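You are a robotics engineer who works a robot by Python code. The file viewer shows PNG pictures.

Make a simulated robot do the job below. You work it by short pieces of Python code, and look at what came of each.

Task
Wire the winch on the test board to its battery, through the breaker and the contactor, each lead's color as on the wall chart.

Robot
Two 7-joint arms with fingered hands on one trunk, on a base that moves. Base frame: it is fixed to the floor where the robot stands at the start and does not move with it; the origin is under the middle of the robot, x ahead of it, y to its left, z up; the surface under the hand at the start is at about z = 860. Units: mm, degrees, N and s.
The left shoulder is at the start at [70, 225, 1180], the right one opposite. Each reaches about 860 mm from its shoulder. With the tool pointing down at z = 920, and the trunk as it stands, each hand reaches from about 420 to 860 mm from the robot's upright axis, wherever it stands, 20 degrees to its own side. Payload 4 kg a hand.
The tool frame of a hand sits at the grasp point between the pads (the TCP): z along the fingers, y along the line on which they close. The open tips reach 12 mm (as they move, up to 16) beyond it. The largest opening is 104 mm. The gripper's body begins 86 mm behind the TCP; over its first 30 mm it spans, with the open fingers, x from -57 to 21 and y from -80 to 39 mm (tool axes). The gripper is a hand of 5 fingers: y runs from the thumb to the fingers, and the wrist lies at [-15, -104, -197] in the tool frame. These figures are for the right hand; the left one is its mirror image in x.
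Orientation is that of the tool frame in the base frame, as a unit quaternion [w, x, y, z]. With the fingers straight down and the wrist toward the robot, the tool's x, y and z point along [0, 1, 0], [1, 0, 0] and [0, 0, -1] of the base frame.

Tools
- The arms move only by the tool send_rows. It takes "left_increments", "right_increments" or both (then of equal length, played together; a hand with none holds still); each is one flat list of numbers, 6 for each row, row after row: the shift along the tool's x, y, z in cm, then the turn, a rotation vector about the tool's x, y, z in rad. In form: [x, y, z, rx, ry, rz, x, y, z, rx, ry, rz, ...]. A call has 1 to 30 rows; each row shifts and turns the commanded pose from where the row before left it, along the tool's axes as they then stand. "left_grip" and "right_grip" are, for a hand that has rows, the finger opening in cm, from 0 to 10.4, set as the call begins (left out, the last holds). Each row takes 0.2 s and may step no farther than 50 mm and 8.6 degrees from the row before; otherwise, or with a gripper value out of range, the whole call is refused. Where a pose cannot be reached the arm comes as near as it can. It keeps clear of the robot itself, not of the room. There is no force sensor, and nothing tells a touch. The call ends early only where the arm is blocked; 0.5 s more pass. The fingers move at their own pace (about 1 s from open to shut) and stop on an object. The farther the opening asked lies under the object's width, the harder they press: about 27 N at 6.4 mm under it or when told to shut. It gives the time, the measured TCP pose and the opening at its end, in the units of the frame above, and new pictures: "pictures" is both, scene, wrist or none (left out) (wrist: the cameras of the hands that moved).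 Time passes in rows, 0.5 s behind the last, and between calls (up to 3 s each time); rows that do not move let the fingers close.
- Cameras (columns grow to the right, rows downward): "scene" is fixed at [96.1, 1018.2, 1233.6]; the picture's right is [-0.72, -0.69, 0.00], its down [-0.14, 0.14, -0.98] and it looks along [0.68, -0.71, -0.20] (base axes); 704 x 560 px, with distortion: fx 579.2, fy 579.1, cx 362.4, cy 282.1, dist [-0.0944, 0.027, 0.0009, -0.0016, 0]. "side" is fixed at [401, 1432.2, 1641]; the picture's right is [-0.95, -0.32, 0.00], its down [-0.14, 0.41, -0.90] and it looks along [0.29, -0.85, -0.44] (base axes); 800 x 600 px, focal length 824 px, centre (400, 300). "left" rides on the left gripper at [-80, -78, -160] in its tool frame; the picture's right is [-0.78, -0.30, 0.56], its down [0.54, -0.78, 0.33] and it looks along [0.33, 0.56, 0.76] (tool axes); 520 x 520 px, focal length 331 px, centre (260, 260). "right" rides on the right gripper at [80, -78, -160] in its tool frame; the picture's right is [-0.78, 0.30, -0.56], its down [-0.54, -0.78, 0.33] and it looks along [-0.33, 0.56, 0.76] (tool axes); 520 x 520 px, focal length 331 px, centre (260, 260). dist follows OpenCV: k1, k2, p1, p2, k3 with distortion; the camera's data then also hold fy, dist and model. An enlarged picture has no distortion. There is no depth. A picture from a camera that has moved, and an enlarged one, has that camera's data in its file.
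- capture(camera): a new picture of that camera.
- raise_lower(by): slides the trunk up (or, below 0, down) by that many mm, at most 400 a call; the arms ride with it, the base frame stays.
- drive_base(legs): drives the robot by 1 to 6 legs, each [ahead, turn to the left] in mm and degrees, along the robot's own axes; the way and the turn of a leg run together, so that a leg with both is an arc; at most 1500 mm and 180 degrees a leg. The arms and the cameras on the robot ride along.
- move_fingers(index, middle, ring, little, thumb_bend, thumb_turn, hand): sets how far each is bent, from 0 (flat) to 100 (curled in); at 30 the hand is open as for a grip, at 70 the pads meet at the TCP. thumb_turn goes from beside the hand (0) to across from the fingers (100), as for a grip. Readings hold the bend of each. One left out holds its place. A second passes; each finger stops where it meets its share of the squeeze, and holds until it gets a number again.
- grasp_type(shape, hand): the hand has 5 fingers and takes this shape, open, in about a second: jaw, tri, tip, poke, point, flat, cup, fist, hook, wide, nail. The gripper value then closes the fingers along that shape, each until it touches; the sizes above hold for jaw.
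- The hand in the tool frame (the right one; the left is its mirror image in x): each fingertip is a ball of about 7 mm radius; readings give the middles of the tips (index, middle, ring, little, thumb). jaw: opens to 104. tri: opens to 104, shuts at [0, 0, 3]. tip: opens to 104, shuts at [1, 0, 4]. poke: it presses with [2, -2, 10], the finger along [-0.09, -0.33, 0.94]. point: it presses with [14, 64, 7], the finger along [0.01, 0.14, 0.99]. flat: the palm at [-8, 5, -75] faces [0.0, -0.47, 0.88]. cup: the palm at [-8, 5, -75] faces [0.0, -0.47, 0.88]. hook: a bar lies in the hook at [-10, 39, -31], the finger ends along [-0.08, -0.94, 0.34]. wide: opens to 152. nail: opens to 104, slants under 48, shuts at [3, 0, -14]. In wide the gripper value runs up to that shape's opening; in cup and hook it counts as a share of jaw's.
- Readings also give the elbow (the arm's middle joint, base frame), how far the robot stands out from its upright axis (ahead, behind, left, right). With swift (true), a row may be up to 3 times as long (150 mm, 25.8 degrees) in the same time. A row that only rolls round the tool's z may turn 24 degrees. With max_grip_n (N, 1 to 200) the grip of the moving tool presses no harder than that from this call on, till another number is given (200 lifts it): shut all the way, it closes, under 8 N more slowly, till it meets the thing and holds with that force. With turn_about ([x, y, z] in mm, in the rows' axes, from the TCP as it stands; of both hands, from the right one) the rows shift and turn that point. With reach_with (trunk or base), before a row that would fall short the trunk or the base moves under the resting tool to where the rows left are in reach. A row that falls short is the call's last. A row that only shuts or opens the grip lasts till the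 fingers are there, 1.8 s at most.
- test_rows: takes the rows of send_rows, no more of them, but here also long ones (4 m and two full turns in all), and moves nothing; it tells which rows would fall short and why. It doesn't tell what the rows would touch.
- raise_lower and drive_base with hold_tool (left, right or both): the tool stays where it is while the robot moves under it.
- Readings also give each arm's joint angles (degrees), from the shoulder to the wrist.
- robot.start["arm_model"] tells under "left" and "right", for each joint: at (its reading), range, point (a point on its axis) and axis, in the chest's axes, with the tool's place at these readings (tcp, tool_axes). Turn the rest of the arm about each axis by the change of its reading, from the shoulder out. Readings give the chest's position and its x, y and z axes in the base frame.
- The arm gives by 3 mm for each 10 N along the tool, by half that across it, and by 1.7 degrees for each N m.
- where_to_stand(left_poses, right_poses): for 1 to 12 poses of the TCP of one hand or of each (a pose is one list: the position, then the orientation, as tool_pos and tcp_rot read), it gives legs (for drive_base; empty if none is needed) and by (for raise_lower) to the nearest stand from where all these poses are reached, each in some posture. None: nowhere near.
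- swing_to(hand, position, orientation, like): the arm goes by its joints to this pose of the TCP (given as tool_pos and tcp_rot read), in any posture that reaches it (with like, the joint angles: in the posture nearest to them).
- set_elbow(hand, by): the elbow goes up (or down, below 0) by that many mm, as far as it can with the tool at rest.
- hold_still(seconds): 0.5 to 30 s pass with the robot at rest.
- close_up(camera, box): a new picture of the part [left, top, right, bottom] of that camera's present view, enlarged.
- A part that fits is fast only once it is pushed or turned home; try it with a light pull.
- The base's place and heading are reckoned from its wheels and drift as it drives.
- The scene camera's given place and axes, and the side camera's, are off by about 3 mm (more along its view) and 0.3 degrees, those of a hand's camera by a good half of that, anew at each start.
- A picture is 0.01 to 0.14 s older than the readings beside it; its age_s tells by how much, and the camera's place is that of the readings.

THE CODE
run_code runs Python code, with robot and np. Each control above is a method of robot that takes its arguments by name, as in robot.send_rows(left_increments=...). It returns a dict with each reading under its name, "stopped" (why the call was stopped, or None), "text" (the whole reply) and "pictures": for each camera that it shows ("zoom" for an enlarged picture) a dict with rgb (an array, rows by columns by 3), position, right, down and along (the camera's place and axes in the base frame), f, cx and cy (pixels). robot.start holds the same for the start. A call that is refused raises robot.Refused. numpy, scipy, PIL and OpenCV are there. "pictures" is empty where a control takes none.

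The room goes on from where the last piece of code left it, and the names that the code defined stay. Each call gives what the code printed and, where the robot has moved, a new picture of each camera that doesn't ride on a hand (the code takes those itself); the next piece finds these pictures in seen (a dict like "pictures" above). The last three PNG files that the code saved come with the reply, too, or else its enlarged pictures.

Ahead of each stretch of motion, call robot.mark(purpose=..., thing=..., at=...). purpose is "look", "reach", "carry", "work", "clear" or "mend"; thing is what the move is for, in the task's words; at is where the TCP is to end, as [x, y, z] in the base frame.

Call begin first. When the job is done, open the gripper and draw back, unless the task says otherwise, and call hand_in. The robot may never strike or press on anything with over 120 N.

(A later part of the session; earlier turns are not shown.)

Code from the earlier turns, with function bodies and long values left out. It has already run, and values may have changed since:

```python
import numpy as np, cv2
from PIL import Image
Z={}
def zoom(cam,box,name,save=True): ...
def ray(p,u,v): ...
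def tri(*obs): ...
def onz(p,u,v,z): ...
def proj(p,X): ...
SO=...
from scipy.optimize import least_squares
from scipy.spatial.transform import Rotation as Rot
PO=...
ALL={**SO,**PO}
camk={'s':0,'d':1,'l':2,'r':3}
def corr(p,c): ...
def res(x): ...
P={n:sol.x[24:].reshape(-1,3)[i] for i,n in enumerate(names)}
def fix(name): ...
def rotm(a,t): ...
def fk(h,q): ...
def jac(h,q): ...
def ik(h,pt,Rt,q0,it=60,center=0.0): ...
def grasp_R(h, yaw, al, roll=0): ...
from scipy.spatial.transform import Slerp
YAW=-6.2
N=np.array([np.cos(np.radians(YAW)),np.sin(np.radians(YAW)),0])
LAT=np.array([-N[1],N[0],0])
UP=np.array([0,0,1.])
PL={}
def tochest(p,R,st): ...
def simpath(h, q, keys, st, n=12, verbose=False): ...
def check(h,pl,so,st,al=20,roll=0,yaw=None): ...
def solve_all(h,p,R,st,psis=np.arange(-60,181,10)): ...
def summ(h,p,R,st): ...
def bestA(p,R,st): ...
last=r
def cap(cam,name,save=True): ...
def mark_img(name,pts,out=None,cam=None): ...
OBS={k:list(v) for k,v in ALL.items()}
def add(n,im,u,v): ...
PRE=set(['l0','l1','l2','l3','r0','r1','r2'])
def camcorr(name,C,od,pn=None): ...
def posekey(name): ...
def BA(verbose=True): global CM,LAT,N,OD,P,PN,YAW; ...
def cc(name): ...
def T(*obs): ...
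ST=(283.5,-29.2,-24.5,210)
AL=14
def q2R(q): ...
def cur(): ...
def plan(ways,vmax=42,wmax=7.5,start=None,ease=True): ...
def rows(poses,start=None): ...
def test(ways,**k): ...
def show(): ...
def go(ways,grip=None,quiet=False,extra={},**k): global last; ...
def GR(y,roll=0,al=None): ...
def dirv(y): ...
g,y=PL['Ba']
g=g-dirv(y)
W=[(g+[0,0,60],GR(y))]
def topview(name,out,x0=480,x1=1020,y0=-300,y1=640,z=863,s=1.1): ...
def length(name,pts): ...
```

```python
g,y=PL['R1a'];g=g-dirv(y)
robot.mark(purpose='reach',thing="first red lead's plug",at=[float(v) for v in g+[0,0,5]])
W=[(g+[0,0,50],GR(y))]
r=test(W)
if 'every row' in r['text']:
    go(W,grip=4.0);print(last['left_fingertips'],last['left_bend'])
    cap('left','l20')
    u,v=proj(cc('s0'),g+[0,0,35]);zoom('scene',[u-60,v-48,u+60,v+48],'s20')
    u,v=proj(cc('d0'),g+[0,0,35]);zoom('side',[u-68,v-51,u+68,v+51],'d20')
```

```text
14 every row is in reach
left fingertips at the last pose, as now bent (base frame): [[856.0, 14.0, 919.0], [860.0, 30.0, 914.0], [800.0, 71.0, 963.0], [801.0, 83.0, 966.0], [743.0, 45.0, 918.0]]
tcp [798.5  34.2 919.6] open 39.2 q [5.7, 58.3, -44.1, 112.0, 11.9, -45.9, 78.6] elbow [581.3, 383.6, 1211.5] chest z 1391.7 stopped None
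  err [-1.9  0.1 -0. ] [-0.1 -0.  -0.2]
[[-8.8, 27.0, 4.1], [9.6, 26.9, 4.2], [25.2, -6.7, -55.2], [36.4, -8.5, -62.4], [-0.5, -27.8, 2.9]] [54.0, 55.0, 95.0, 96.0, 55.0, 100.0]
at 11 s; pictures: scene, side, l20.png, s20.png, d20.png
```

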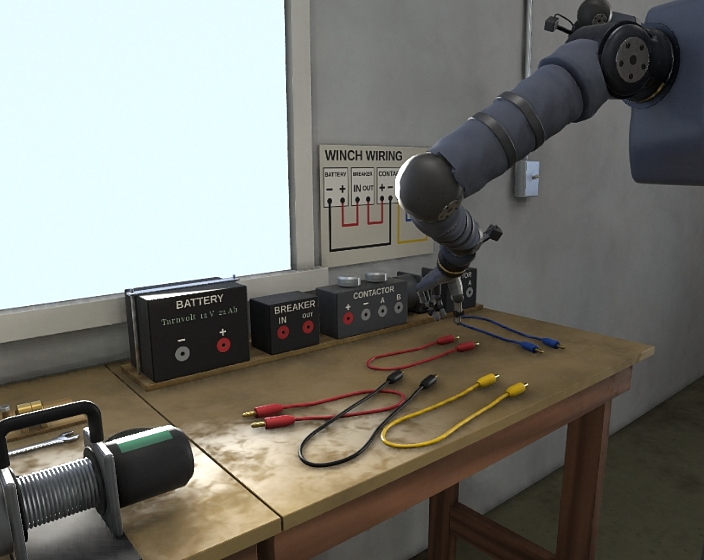

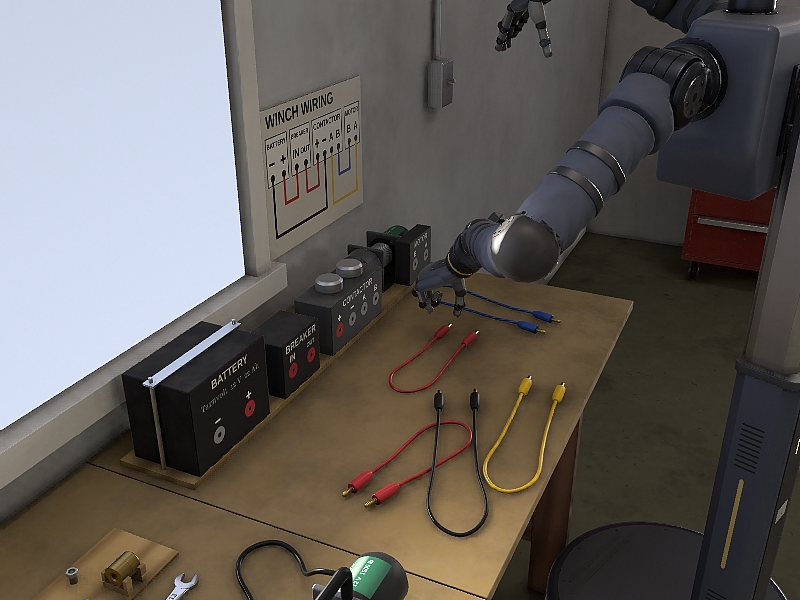

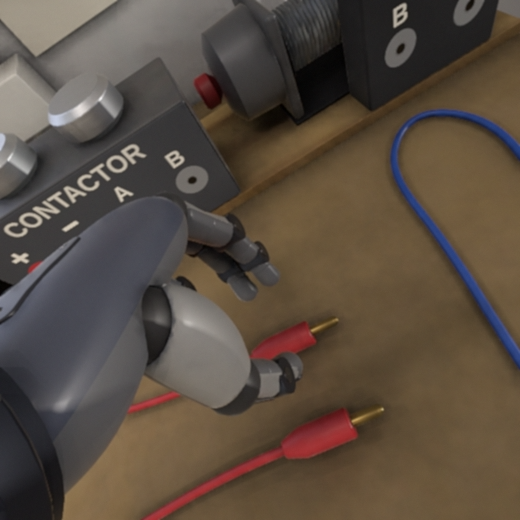

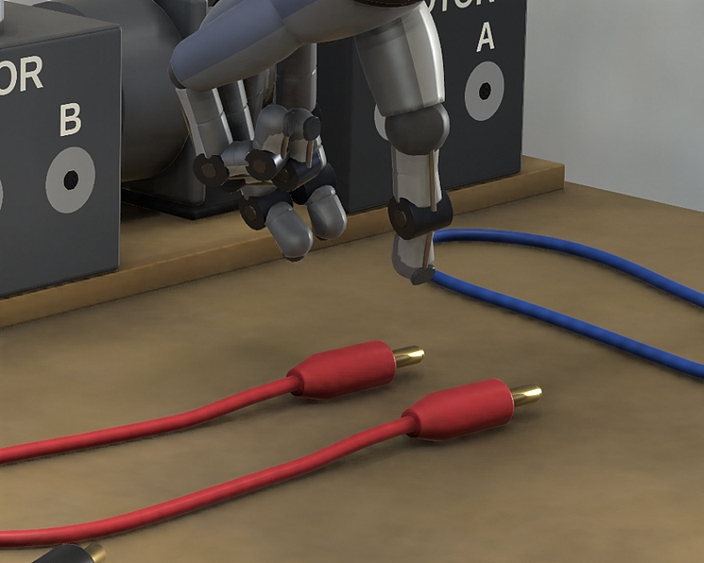

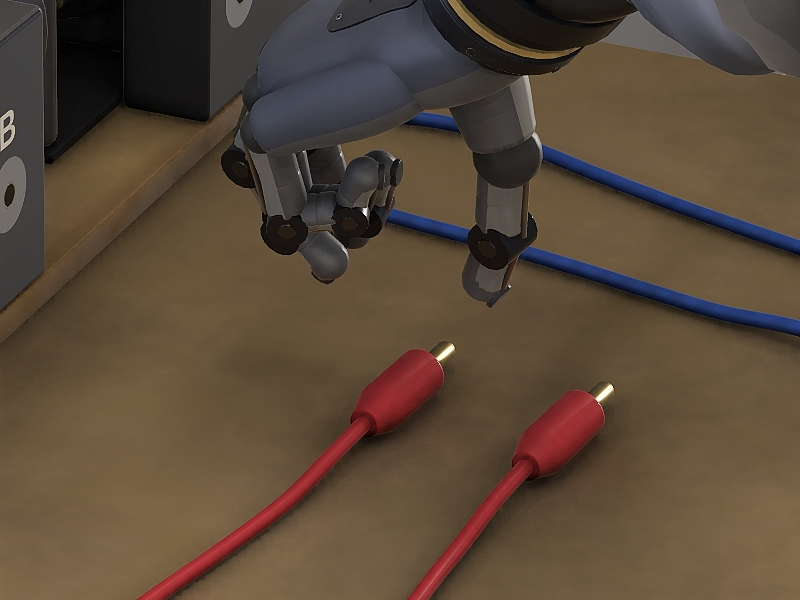

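```python
FULL={'s':'scene','d':'side','l':'left','r':'right'}
_n=[100]
def zoom_at(c,X,mm=30,save=False,base=None):
    """enlarged picture of camera c around the point X; half width mm"""
    b=base or (c+'0' if c in 'sd' else None)
    if b is None:
        b=c+'B%d'%_n[0];cap(FULL[c],b,False)
    p=cc(b);D=np.array(X)-p['position'];w=D@p['along'];x,y=(D@p['right'])/w,(D@p['down'])/w
    if c=='s':
        k=Z['s0']['dist'];r2=x*x+y*y;f=1+k[0]*r2+k[1]*r2*r2;x,y=x*f,y*f
    u,v=p['cx']+p['f']*x,p['cy']+p['f']*y;H,Wd=p['rgb'].shape[:2]
    if w<0 or not(0<u<Wd and 0<v<H):return None
    hw=mm*p['f']/w;hh=hw*H/Wd;u=min(max(u,hw),Wd-hw);v=min(max(v,hh),H-hh)
    _n[0]+=1;name=c+str(_n[0]);zoom(FULL[c],[float(u-hw),float(v-hh),float(u+hw),float(v+hh)],name,save);return name
def ring_fit(name,X,R=12.0,dbg=None):
    """rectify on the panel face and fit the ring's outer edge; returns pixel of centre, radius, rms, n"""
    p=cc(name);im=cv2.GaussianBlur(p['rgb'].astype('f4'),(0,0),1.2);c=np.zeros(2)
    for it in range(3):
        th=np.linspace(0,2*np.pi,72,endpoint=False);rr=np.arange(7,17,.1) if it==0 else np.arange(Rf-2,Rf+2,.05)
        A=c[0]+np.cos(th)[:,None]*rr;B=c[1]+np.sin(th)[:,None]*rr;D=X+A[...,None]*LAT+B[...,None]*UP-p['position'];w=D@p['along']
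        u=(p['cx']+p['f']*(D@p['right'])/w).astype('f4');v=(p['cy']+p['f']*(D@p['down'])/w).astype('f4')
        s=cv2.remap(im,u,v,cv2.INTER_LINEAR,borderMode=cv2.BORDER_REPLICATE)[...,0];s=s**2.2 if False else s
        g=-np.gradient(cv2.GaussianBlur(s,(9,1),2),axis=1);j=g.argmax(1);gm=g.max(1);ok=(gm>.45*np.median(gm))&(gm<2.2*np.median(gm))&(j>1)&(j<len(rr)-2)
        pts=np.c_[c[0]+np.cos(th)*rr[j],c[1]+np.sin(th)*rr[j]][ok]
        if len(pts)<20:return None
        f=least_squares(lambda x:np.linalg.norm(pts-x[:2],axis=1)-x[2],[c[0],c[1],R],loss='cauchy',f_scale=.2);c=f.x[:2];Rf=f.x[2]
    inl=np.abs(f.fun)<.4
    return proj(p,X+c[0]*LAT+c[1]*UP),c,Rf,int(inl.sum())
def see_sockets(c,ks,base=None,addit=True):
    if c in 'lr' and base is None:
        _n[0]+=1;base=c+'B%d'%_n[0];cap(FULL[c],base,False)
    for k in ks:
        nm=zoom_at(c,P[k],28,base=base)
        if nm is None:print(k,'out of view');continue
        f=ring_fit(nm,P[k])
        if f is None:print(k,'no fit');continue
        good=f[3]>=50 and 11<f[2]<14
        with np.printoptions(precision=2):print(c,k,f[1],round(f[2],2),f[3],good)
        if good and addit:add(k,nm,*f[0])
see_sockets('l',['CB','MB','MA'])
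for k in SO:
    for im,u,v in list(OBS[k]):
        if im in('s1','s2','d1','d2','l1','r1','l12'):
            f=ring_fit(im,P[k])
            if f and f[3]>=50:OBS[k].remove((im,u,v));add(k,im,*f[0]);print(k,im,np.round(f[0]-[u,v],1),round(f[2],2),f[3],end=' | ')
zoom('left',[240,290,400,470],'l21');mark_img('l21',[P[k] for k in PO],cam=cc('l21'))
```

```text
l CB [-0.33 -1.2 ] 13.55 72 True
l MB [-0.12 -1.03] 13.48 72 True
l MA [ 0.06 -1.06] 13.46 43 False
B- s1 [-0.7 -0.1] 13.56 72 | B- d1 [-0.8 -0.7] 13.57 70 | B- l1 [-0.3 -0. ] 13.76 63 | B+ s1 [-0.7 -0.4] 13.54 72 | B+ d1 [-0.8 -0.5] 13.52 71 | B+ l1 [-0.3 -0.2] 13.76 63 | IN s1 [-0.8  0.2] 13.53 72 | IN d1 [-1.3 -0.7] 13.51 67 | IN l1 [-0.6 -0.6] 13.78 65 | OUT s1 [-0.6 -0.2] 13.52 72 | OUT d1 [-1.  -0.3] 13.52 68 | OUT l1 [-0.4 -0.5] 13.81 66 | C+ s2 [-0.8 -0.2] 13.52 70 | C+ d2 [-0.5 -0.2] 13.53 70 | C+ l1 [-0.5 -0.6] 13.63 67 | C+ r1 [-0.3 -0.4] 13.64 68 | C- s2 [-0.7 -0.4] 13.48 72 | C- d2 [-0.7 -0.6] 13.52 68 | C- l1 [-0.3 -0.2] 13.62 64 | C- r1 [-0.   0.1] 13.54 65 | CA s2 [-0.7 -0.2] 13.49 71 | CA d2 [-0.8 -0.5] 13.53 64 | CA l1 [-0.5 -0. ] 13.58 67 | CA r1 [-0.4 -0.3] 13.61 66 | CB s2 [-0.5 -0.4] 13.48 71 | CB d2 [-0.5 -0.1] 13.51 69 | CB r1 [-0.5 -0.5] 13.54 64 | MB s2 [-0.8 -0.4] 13.47 72 | MB d2 [-1.1 -0.4] 13.43 64 | MB r1 [-0.1 -0.1] 13.68 66 | MB l12 [-0.8 -0.3] 13.67 69 | MA s2 [-0.9 -0.5] 13.53 71 | MA d2 [-0.8 -0.2] 13.48 59 | MA l12 [-0.8 -0.7] 13.64 70 |
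at 11 s; pictures: l21.png
```

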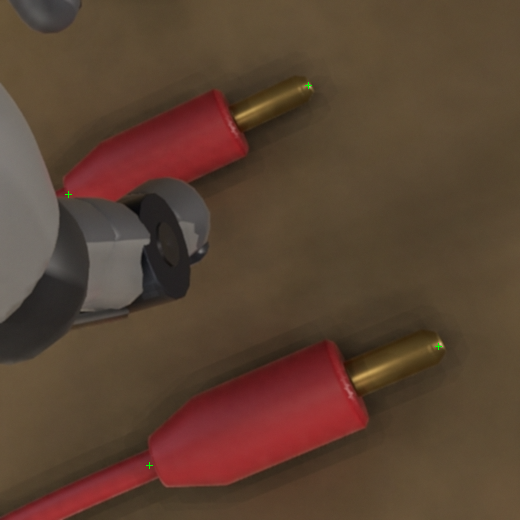

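```python
add('R1a_p','l21',311,86);add('R1b_p','l21',441,345);add('R1b_t','l21',152,464)
for k in SO:OBS[k]=[(im,u+.5,v+.5) if (u*2)%1>1e-6 else (im,u,v) for im,u,v in OBS[k]]
_rf=ring_fit
def ring_fit(name,X,R=13.5):
    f=_rf(name,X,R)
    return f and (f[0]+.5,)+f[1:]
BA();print(PL['R1a'])
g,y=PL['R1a'];g=g-dirv(y);ZP=np.mean([P[k][2] for k in PO]);print(ZP)
g[2]=ZP+4.5
go([(g,GR(y,4))],vmax=20)
u,v=proj(cc('s0'),g);zoom('scene',[u-40,v-40,u+40,v+24],'s21');zoom('left',[200,250,360,410],'l22')
```

```text
rms 0.4613953609567001 od [3.66 2.7  0.23] yaw -5.924625919383295
[[ 1.24 -3.37 -5.43  0.07 -0.05  0.22]
 [-1.58  0.63  2.06  0.16 -0.35 -0.17]
 [-0.49 -0.05  2.47  0.12  0.08 -0.02]
 [ 1.78  1.55 -0.07 -0.    0.09 -0.04]]
[]
{'B-': [999.0, 545.7, 915.2], 'B+': [990.7, 466.0, 915.3], 'IN': [977.3, 336.5, 915.3], 'OUT': [971.1, 276.7, 915.2], 'C+': [960.2, 172.0, 915.2], 'C-': [955.1, 122.3, 915.2], 'CA': [950.0, 72.6, 915.2], 'CB': [944.7, 22.5, 915.2], 'MB': [924.6, -171.6, 915.2], 'MA': [918.4, -231.3, 915.2]}
(array([800.1,  32.6, 868.8]), np.float64(-101.30580346538645))
869.1181651736118
tcp [801.6  33.5 873.8] open 39.6 q [2.0, 52.5, -43.6, 104.2, 0.0, -39.6, 82.3] elbow [566.9, 368.5, 1180.2] chest z 1391.4 stopped None
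  err [ 1.3 -0.1  0.2] [-0.1  0.1  0.1]
at 12 s; pictures: scene, side, s21.png, l22.png
```

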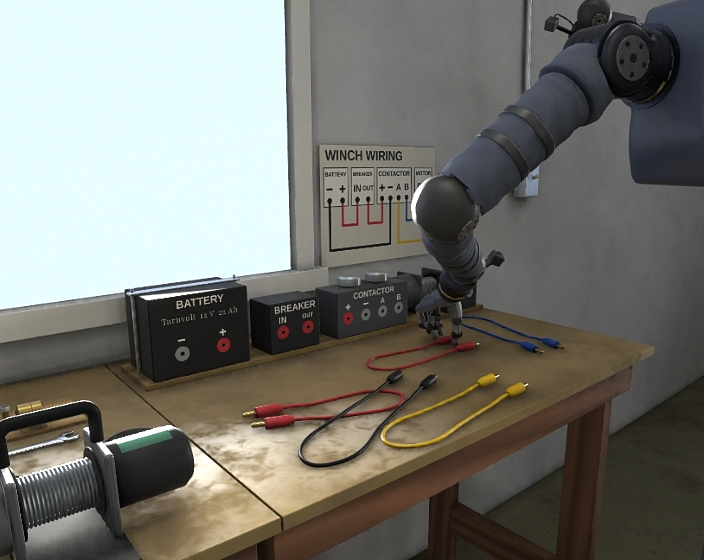

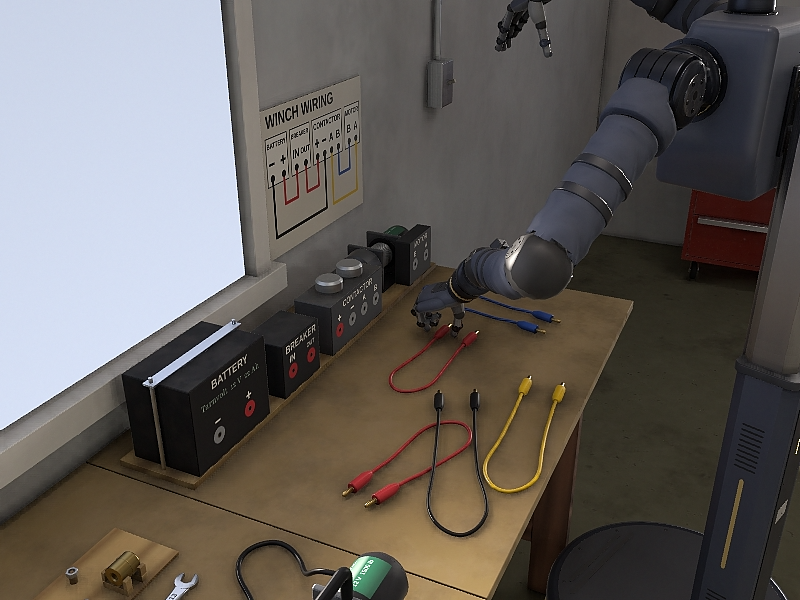

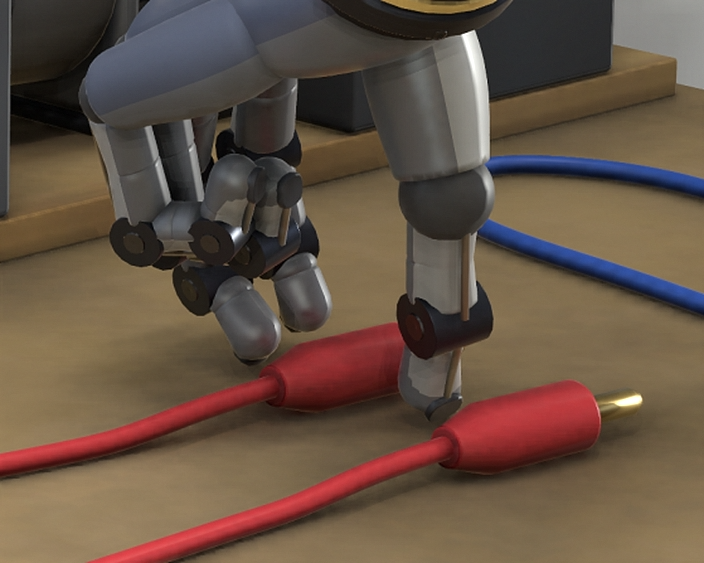

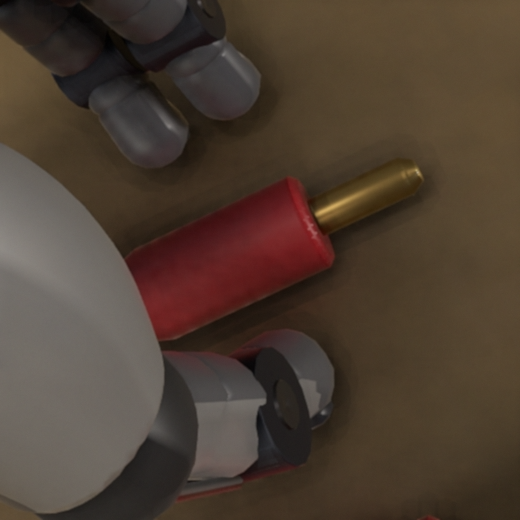

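```python
print(proj(cc('l22'),P['R1a_p']))
def grip(v,n=1,**k):
    global last
    last=robot.send_rows(left_increments=[0.]*6*n,left_grip=v,**k);show();print(last['left_fingertips'],last['left_bend'],last['t'])
grip(0.0)
u,v=proj(cc('s0'),g);zoom('scene',[u-40,v-40,u+40,v+24],'s22');zoom('left',[200,250,360,410],'l23')
```

```text
[429.8 166.2]
tcp [801.2  32.  874.2] open 6.0 q [1.9, 52.5, -43.5, 104.2, 0.0, -39.6, 82.4] elbow [566.9, 368.5, 1180.2] chest z 1391.5 stopped None
[[-4.0, 8.0, 3.5], [5.8, 9.4, 2.9], [23.4, -6.9, -60.1], [35.7, -8.3, -67.6], [1.7, -16.7, 3.3]] [69.0, 69.0, 99.0, 100.0, 64.0, 100.0] 14.1
at 14 s; pictures: scene, side, s22.png, l23.png
```

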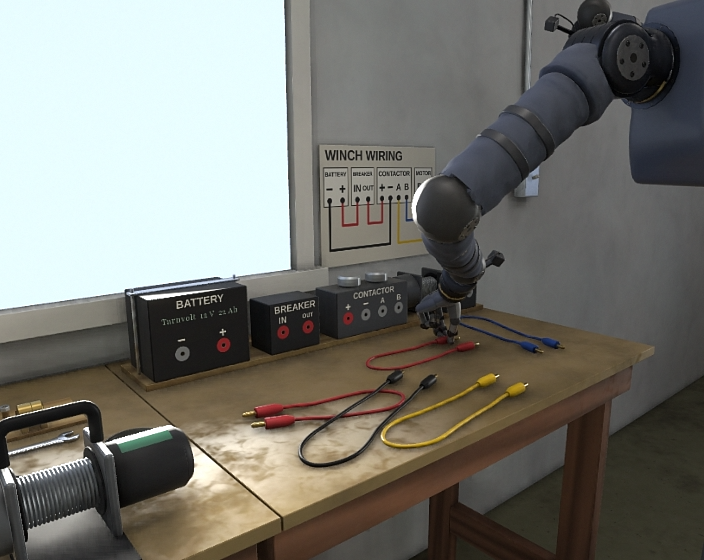

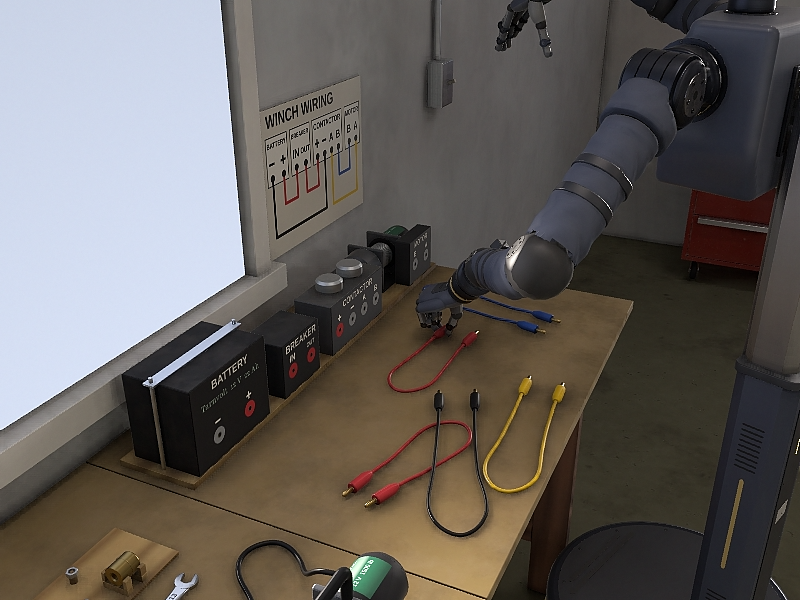

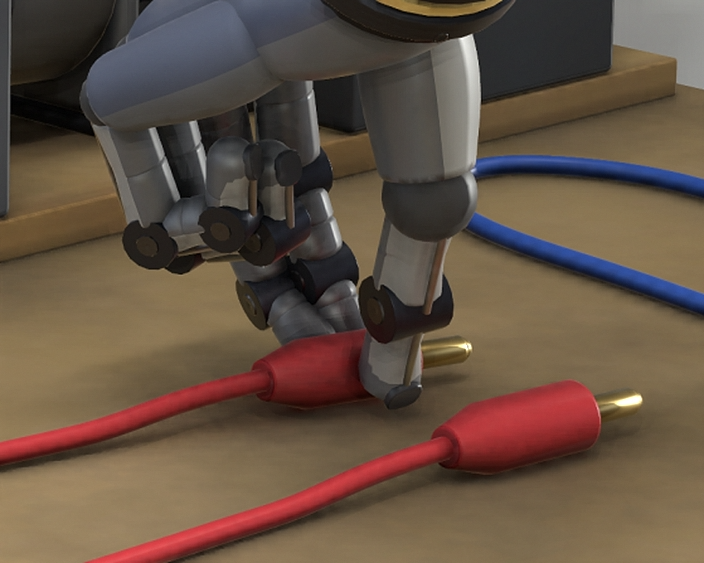

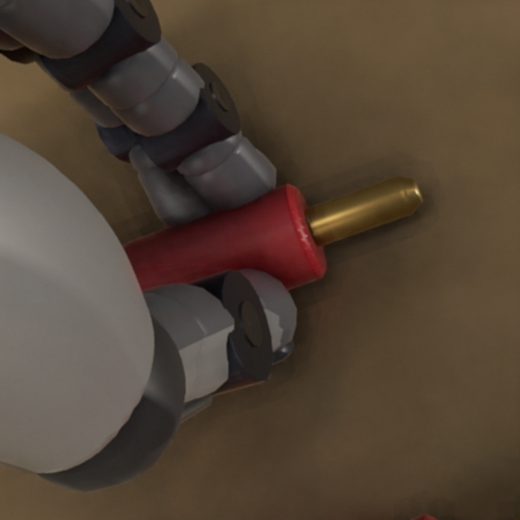

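```python
a=zoom_at('d',g+[0,0,10],45,True);b=zoom_at('s',g+[0,0,5],40,True);print(a,b)
p,R=cur();tips=[p+R@np.array(t) for t in last['left_fingertips']]
for nme in (a,b):mark_img(nme,[tips[0],tips[1],tips[4]],cam=cc(nme))
zoom('left',[240,270,330,360],'l24');mark_img('l24',[tips[0],tips[1],tips[4]],cam=cc('l24'));print(np.array(tips))
```

```text
d105 s106
[[808.3  25.8 872.3]
 [811.6  34.9 870.6]
 [798.2  70.8 926.1]
 [799.2  84.6 930.2]
 [785.3  36.  869.4]]
at 14 s; pictures: d105.png, s106.png, l24.png
```

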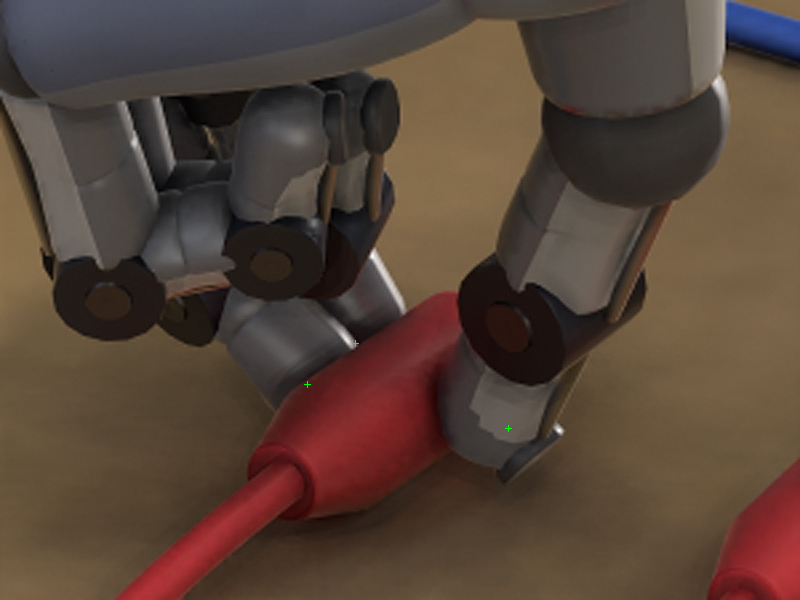

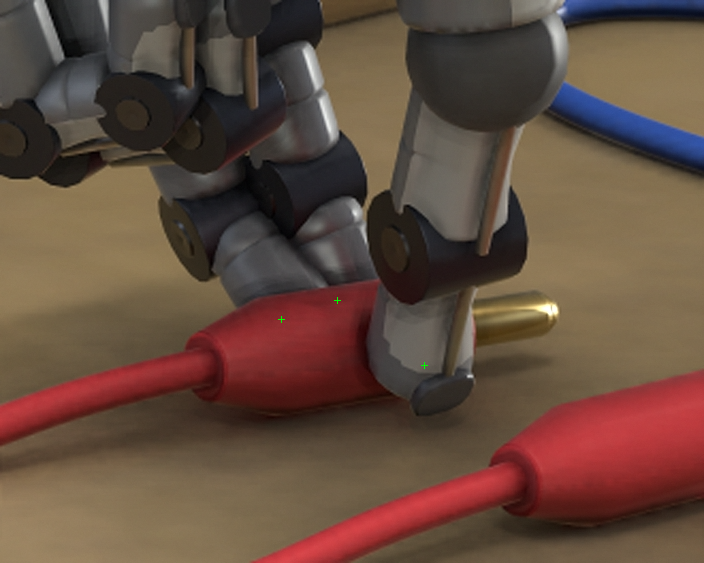

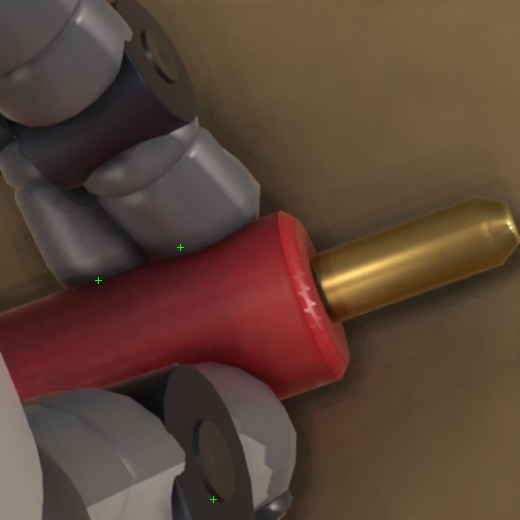

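```python
PROF=[(0,2.0),(2,3.5),(20.5,3.5),(20.5,8.2),(21.3,9),(53,9),(65,5.2)]
def plug_pts(cam,tip,d):
    """silhouette points (3D), outward normals, part"""
    out=[]
    for s,r,part in [(s,3.5,0) for s in np.arange(3,17,1.)]+[(s,9,1) for s in np.arange(23,52.5,1.5)]+[(s,9-(s-53)*3.8/12,2) for s in (55,57,59,61,63)]:
        c=tip-s*d;v=cam['position']-c;vp=v-(v@d)*d;L=np.linalg.norm(vp);vp/=L;n=np.cross(d,vp)
        k=r/L+(0 if part<2 else 0.317*(v@d)/L);k=np.clip(k,-.95,.95)
        for sg in(1,-1):
            m=vp*k+sg*n*np.sqrt(1-k*k);out.append((c+r*m,sg*n,part))
    return out
def draw_plug(name,tip,d,extra=None):
    cam=cc(name);im=Z[name]['rgb'].copy()
    for X,n,part in plug_pts(cam,tip,d):
        u,v=proj(cam,X)-.5;cv2.circle(im,(int(round(u)),int(round(v))),1,(0,255,0),-1)
    a=np.cross(d,UP);a/=np.linalg.norm(a);b=np.cross(d,a)
    for s,r in((0,2.0),(20.5,8.6),(65,5.2)):
        for t in np.linspace(0,2*np.pi,24,endpoint=False):
            u,v=proj(cam,tip-s*d+r*(a*np.cos(t)+b*np.sin(t)))-.5;cv2.circle(im,(int(round(u)),int(round(v))),0 if s else 0,(0,255,255),-1)
    if extra is not None:
        for t in np.linspace(0,2*np.pi,30,endpoint=False):
            for r in (4,13.5):
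                u,v=proj(cam,extra+r*(LAT*np.cos(t)+UP*np.sin(t)))-.5;cv2.circle(im,(int(round(u)),int(round(v))),1,(255,0,255),-1)
    return im
def sheet(ims,out,h=440):
    ims=[cv2.resize(i,(int(i.shape[1]*h/i.shape[0]),h),interpolation=cv2.INTER_AREA) for i in ims];Image.fromarray(np.hstack(ims)).save(out+'.png')
def dvec(yaw,pit):return np.array([np.cos(np.radians(pit))*np.cos(np.radians(yaw)),np.cos(np.radians(pit))*np.sin(np.radians(yaw)),np.sin(np.radians(pit))])
def colmask(im,col):
    f=im.astype('f4')+1;r,g_,b=f[...,0],f[...,1],f[...,2]
    if col=='R':return np.clip((r/g_-1.7)/.6,0,1)
    if col=='B':return np.clip((b/r-1.35)/.5,0,1)
    if col=='Y':return np.clip((g_/b-2.0)/.7,0,1)*(r>90)
    if col=='K':return np.clip((48-f.max(-1))/12,0,1)
def fit_plug(names,tip,d,col,clicks=(),rng=(3,2,1.2,.8)):
    x=np.r_[tip,np.degrees(np.arctan2(d[1],d[0])),np.degrees(np.arcsin(d[2]))];x0=x.copy();cams={n:cc(n) for n in set(names)|{c[0] for c in clicks}}
    IM={n:cv2.GaussianBlur(Z[n]['rgb'].astype('f4'),(0,0),1.2) for n in names};MK={n:colmask(IM[n],col).astype('f4') for n in names}
    for rg_ in rng:
        meas=[]
        for n in names:
            cam=cams[n];H,Wd=IM[n].shape[:2]
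            for i,(X,nr,part) in enumerate(plug_pts(cam,x[:3],dvec(*x[3:]))):
                t=np.arange(-rg_-.9,rg_+.91,.1);uv=np.array([proj(cam,X+nr*k) for k in (t[0],t[-1])])-.5
                if uv.min()<1 or uv[:,0].max()>Wd-2 or uv[:,1].max()>H-2:continue
                u=np.linspace(uv[0,0],uv[1,0],len(t)).astype('f4')[None];v=np.linspace(uv[0,1],uv[1,1],len(t)).astype('f4')[None]
                s=cv2.remap(IM[n],u,v,cv2.INTER_LINEAR)[0];m=cv2.remap(MK[n],u,v,cv2.INTER_LINEAR)[0]
                gq=np.linalg.norm(np.log(s[13:-5]+15)-np.log(s[5:-13]+15),axis=1)
                if part>0:gq=gq*np.clip(m[1:-17]-m[17:-1],0,1)
                else:
                    gold=np.clip(((s[:,1]+5)/(s[:,2]+5)-1.25)/.3,0,1)*((s[:,0]+5)/(s[:,1]+5)<1.6);gq=gq*np.maximum(gold[1:-17],.3)
                j=gq.argmax()
                if gq[j]>.2 and 0<j<len(gq)-1:meas.append((n,i,np.array([u[0,j+9],v[0,j+9]])+.5))
        def res(y):
            pp={n:plug_pts(cams[n],y[:3],dvec(*y[3:])) for n in names};r=[]
            for n,i,uv in meas:
                X,nr,part=pp[n][i];a=proj(cams[n],X);e=proj(cams[n],X+nr)-a;r.append((uv-a)@e/(e@e)/.3)
            for n,s,u,v in clicks:
                X=y[:3]-s*dvec(*y[3:]);k=((X-cams[n]['position'])@cams[n]['along'])/cams[n]['f'];r+=list((proj(cams[n],X)-[u,v])*k/.25)
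            return np.r_[r,(y-x0)/[4,4,4,8,8],((y[:3]-x0[:3])@dvec(*x0[3:]))/1.]
        f=least_squares(res,x,loss='soft_l1' if rg_>2.5 else 'cauchy');x=f.x
    cnt={n:int(sum(1 for k,mm in enumerate(meas) if mm[0]==n and abs(f.fun[k])<1.5)) for n in names}
    print('tip',x[:3],'yaw %.1f pitch %.1f'%tuple(x[3:]),'inliers',cnt)
    return x[:3],dvec(*x[3:])
tip,d=fit_plug(['l23','s106','d105'],P['R1a_p']+[-3,0,0],dvec(-105,0),'R',clicks=[('l23',0,419,193),('s106',0,555,311),('s106',65,207,367)])
sheet([draw_plug(n,tip,d) for n in ['l23','s106','d105']],'fit')
p,R=cur();HT,HD=R.T@(tip-p),R.T@d;print(HT,HD*100)
```

```text
tip [791.5  -5.5 867.3] yaw -104.8 pitch -1.3 inliers {'l23': 39, 's106': 50, 'd105': 17}
[-35.8  -2.7  16.1] [-96.2  -6.4  26.4]
at 14 s; pictures: fit.png
```

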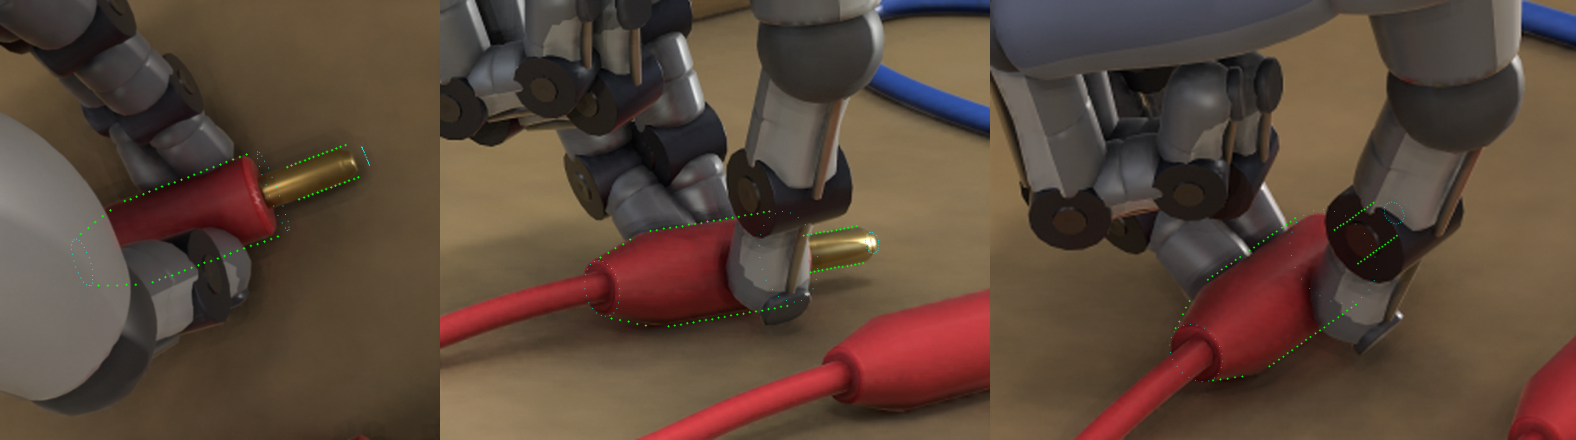

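```python
CMD=[np.array([801.3,33.1,873.9]),cur()[1]]
def reading():return np.array(last['left_tool_pos'],float),q2R(last['left_tcp_rot'])
def cur():return CMD[0].copy(),CMD[1].copy()
def filt(k=.3):
    p,R=reading();e=p-CMD[0];rv=Rot.from_matrix(R@CMD[1].T).as_rotvec()
    CMD[0]=CMD[0]+k*e;CMD[1]=Rot.from_rotvec(k*rv).as_matrix()@CMD[1];return e,np.degrees(rv)
def show():
    p,R=reading();print('tcp',p,'open',last['left_opening'],'q',last['left_joint angles'],'elbow',last['left_elbow'],'chest z',last['chest position'][2],'stopped',last['stopped'])
def send(ps,grip=None,k=.3,extra={}):
    global last
    rr=rows(ps);nch=int(np.ceil(len(ps)/30));per=int(np.ceil(len(ps)/nch))*6
    for i in range(0,len(rr),per):
        kw=dict(left_increments=rr[i:i+per],**extra)
        if grip is not None and i==0:kw['left_grip']=grip
        last=robot.send_rows(**kw)
        if last['stopped']:print('STOPPED',last['stopped']);break
    CMD[0],CMD[1]=ps[-1][0].copy(),ps[-1][1].copy()
    e,ea=filt(1 if last['stopped'] else k);show();print('  reading - aim',e,ea)
def go(ways,grip=None,k=.3,extra={},**kw):send(plan(ways,**kw),grip,k,extra)
def fixl(p):
    pr,Rr=reading();D=CMD[1]@Rr.T;p['position']=CMD[0]+D@(p['position']-pr)
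    for k in('right','down','along'):p[k]=D@p[k]
_zoom,_cap=zoom,cap
def zoom(cam,box,name,save=True):
    p=_zoom(cam,[float(b) for b in box],name,save)
    if cam=='left':fixl(p)
    return p
def cap(cam,name,save=True):
    p=_cap(cam,name,save)
    if cam=='left':fixl(p)
    return p
def align(R,a,b):
    """turn R least so that tool vector a points along b"""
    v=R@a;ax=np.cross(v,b);s=np.linalg.norm(ax)
    return R if s<1e-9 else rotm(ax/s,np.arctan2(s,v@b))@R
def ins_pose(k,gap,roll=0):
    R=align(GR(YAW,roll),HD,N);return P[k]-gap*N-R@HT,R
HT=np.array([-35.0,-2.7,14.5]);HD=np.array([-.968,-.064,.242]);HD/=np.linalg.norm(HD)
pt,Rt=ins_pose('OUT',15);p,R=cur()
robot.mark(purpose='carry',thing='first red lead to breaker OUT',at=[float(v) for v in pt+35*N])
W=[(p+[0,0,35],R),(pt-25*N+[0,0,8],Rt),(pt,Rt)]
r=test(W,vmax=35)
if 'every row' in r['text']:
    go(W,vmax=35);print(last['left_fingertips'])
    p,R=cur();tp=p+R@HT
    V=[zoom_at(c,tp-12*N,52) for c in 'lsd'];sheet([draw_plug(n,tp,R@HD,P['OUT']) for n in V],'fit')
```

```text
18 every row is in reach
left fingertips at the last pose, as now bent (base frame): [[925.0, 290.0, 920.0], [916.0, 291.0, 919.0], [881.0, 276.0, 976.0], [868.0, 276.0, 979.0], [918.0, 266.0, 919.0]]
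tcp [919.3 280.8 923.2] open 3.0 q [8.5, 43.7, -14.9, 85.1, 5.9, -93.2, 125.1] elbow [584.2, 326.9, 1152.7] chest z 1389.8 stopped None
  reading - aim [ 0.5 -1.6  2.4] [ 0.2 -0.2 -0.1]
[[-11.4, 1.1, 2.8], [12.7, 8.6, 4.2], [25.6, -3.5, -64.5], [36.5, -4.5, -71.2], [-3.6, -6.4, 0.1]]
at 18 s; pictures: scene, side, fit.png
```

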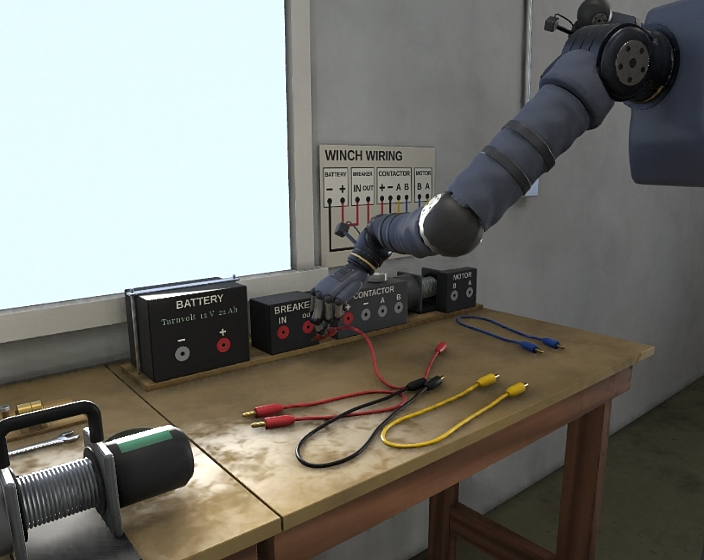

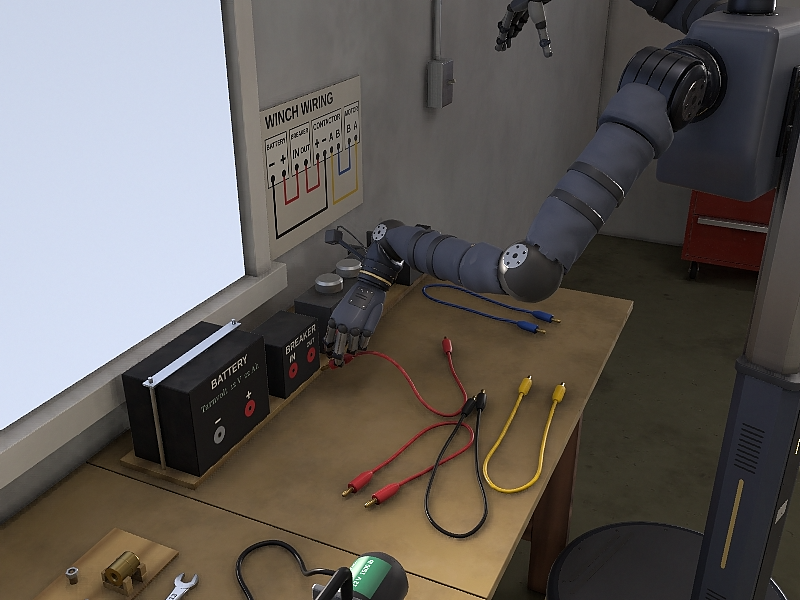

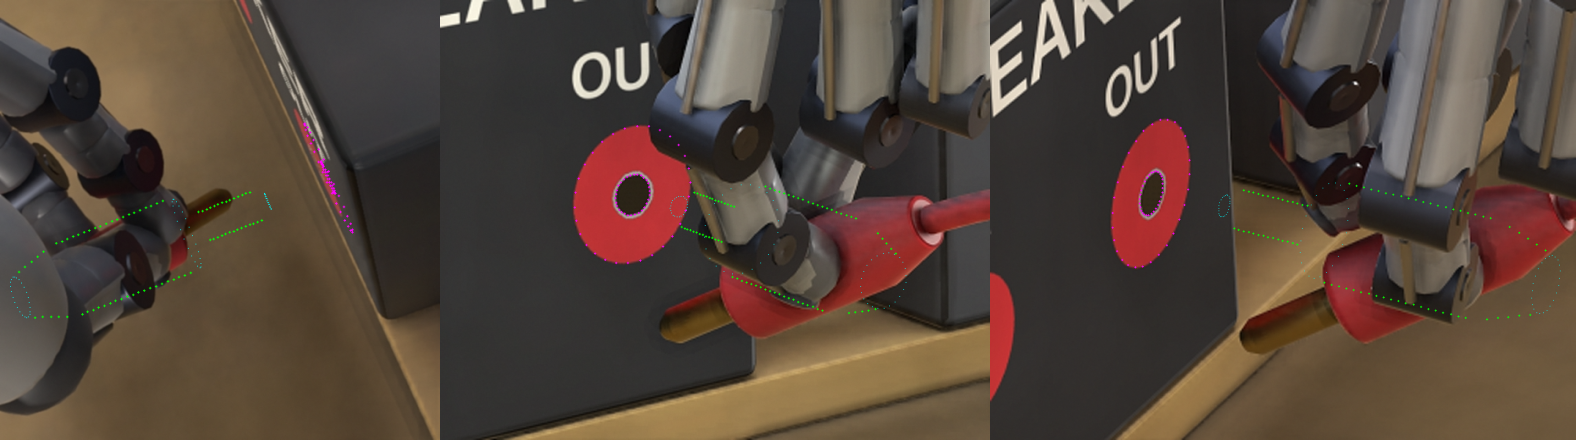

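```python
p,R=cur()
V=[zoom_at(c,p,48,True) for c in 'lsd'];print(V,last['left_bend'])
```

```text
['l110', 's111', 'd112'] [72.0, 68.0, 100.0, 100.0, 68.0, 100.0]
at 18 s; pictures: l110.png, s111.png, d112.png
```

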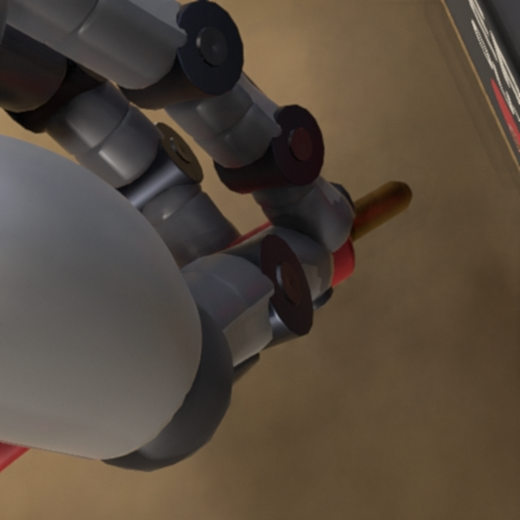

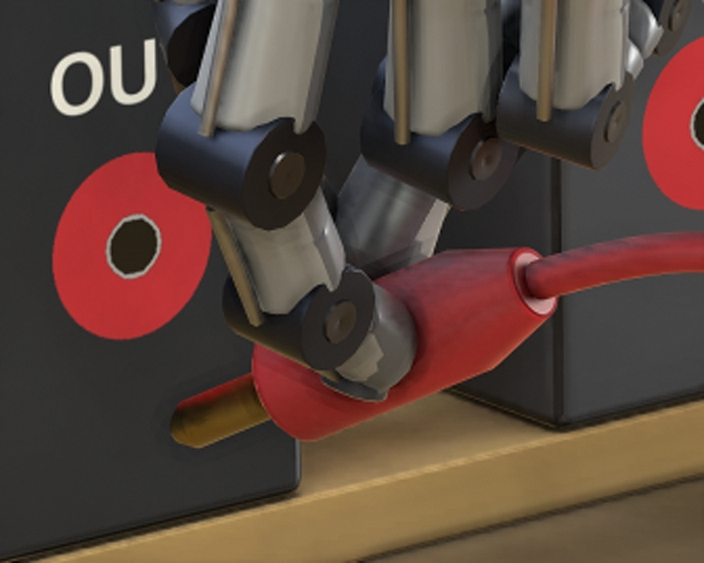

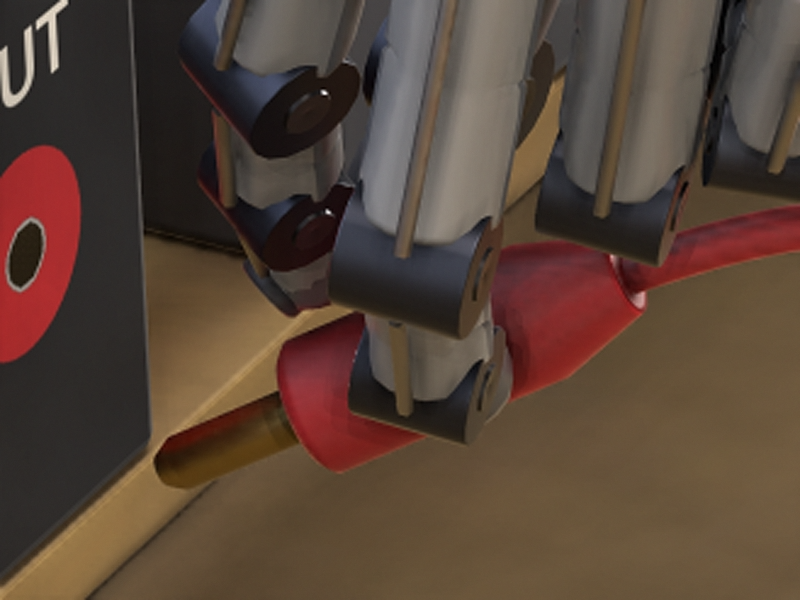

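```python
tp,e=T(('l110',409,189),('s111',176,430),('d112',160,468));tl,e2=T(('s111',535,279),('d112',630,278));print(tp,e,tl,e2,np.linalg.norm(tp-tl))
d=(tp-tl)/np.linalg.norm(tp-tl)
tip,d=fit_plug(V,tp,d,'R',clicks=[('l110',0,409,189),('s111',0,176,430),('d112',0,160,468),('s111',65,535,279)])
p,R=cur();HT,HD=R.T@(tip-p),R.T@d;print(HT,HD*100)
ims=[]
for n in V:
    im=draw_plug(n,tip,d)
    for i in(0,1,4):
        X=p+R@np.array(last['left_fingertips'][i]);u,v=proj(cc(n),X);cv2.circle(im,(int(u),int(v)),int(7.5*cc(n)['f']/((X-cc(n)['position'])@cc(n)['along'])),(255,255,0),1)
    ims.append(im)
sheet(ims,'fit')
for i in(0,1,4):
    t=np.array(last['left_fingertips'][i]);s=-(t-HT)@HD;o=t-(HT-s*HD);print(i,round(s,1),o,np.linalg.norm(o))
```

```text
[947.7 290.9 897.1] [1.5, 1.4, 0.5] [892.8 272.4 924.7] [0.3, 0.3] 64.14719782261125
tip [947.1 292.  898.2] yaw 17.6 pitch -24.4 inliers {'l110': 20, 's111': 30, 'd112': 35}
[-21.2  11.1  29.4] [-73.   30.9  61. ]
0 26.5 [ -9.6  -1.9 -10.5] 14.310262687483327
1 40.9 [ 4.  10.1 -0.3] 10.881696815584501
4 36.1 [-8.8 -6.4 -7.3] 13.089202194540436
at 18 s; pictures: fit.png
```

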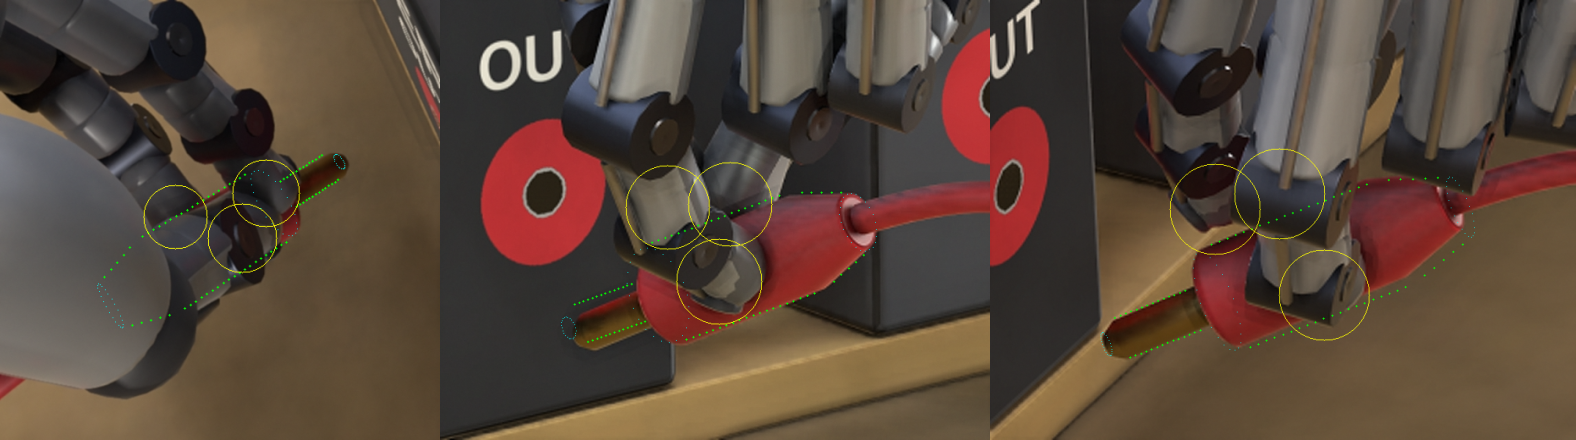

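```python
p,R=cur();pt=p-12*N;pt[2]=880
robot.mark(purpose='mend',thing="first red lead's plug",at=[float(v) for v in pt])
go([(pt,R)],vmax=25);print(last['left_fingertips'])
V=[zoom_at(c,pt,48) for c in 'lsd'];A1=[Z[n]['rgb'] for n in V]
go([(pt,R)],grip=4.5,ease=False)
V=[zoom_at(c,pt,70) for c in 'lsd'];sheet(A1,'a');sheet([Z[n]['rgb'] for n in V],'b')
```

```text
tcp [909.3 283.2 881.7] open 0.3 q [6.7, 41.1, -15.9, 80.4, 3.3, -87.7, 127.1] elbow [576.0, 323.4, 1141.5] chest z 1389.8 stopped None
  reading - aim [2.3 0.1 1.7] [ 0.1 -0.2 -0.1]
[[-6.0, -1.0, 2.0], [10.3, -7.7, -4.5], [25.6, -3.5, -64.5], [36.5, -4.5, -71.2], [1.3, 10.7, -6.3]]
tcp [906.6 282.5 881.6] open 18.0 q [6.6, 41.1, -15.8, 80.7, 3.3, -88.0, 127.2] elbow [576.0, 323.4, 1141.5] chest z 1389.8 stopped None
  reading - aim [-0.4 -0.6  1.6] [ 0.1 -0.2 -0.1]
at 21 s; pictures: scene, side, a.png, b.png
```

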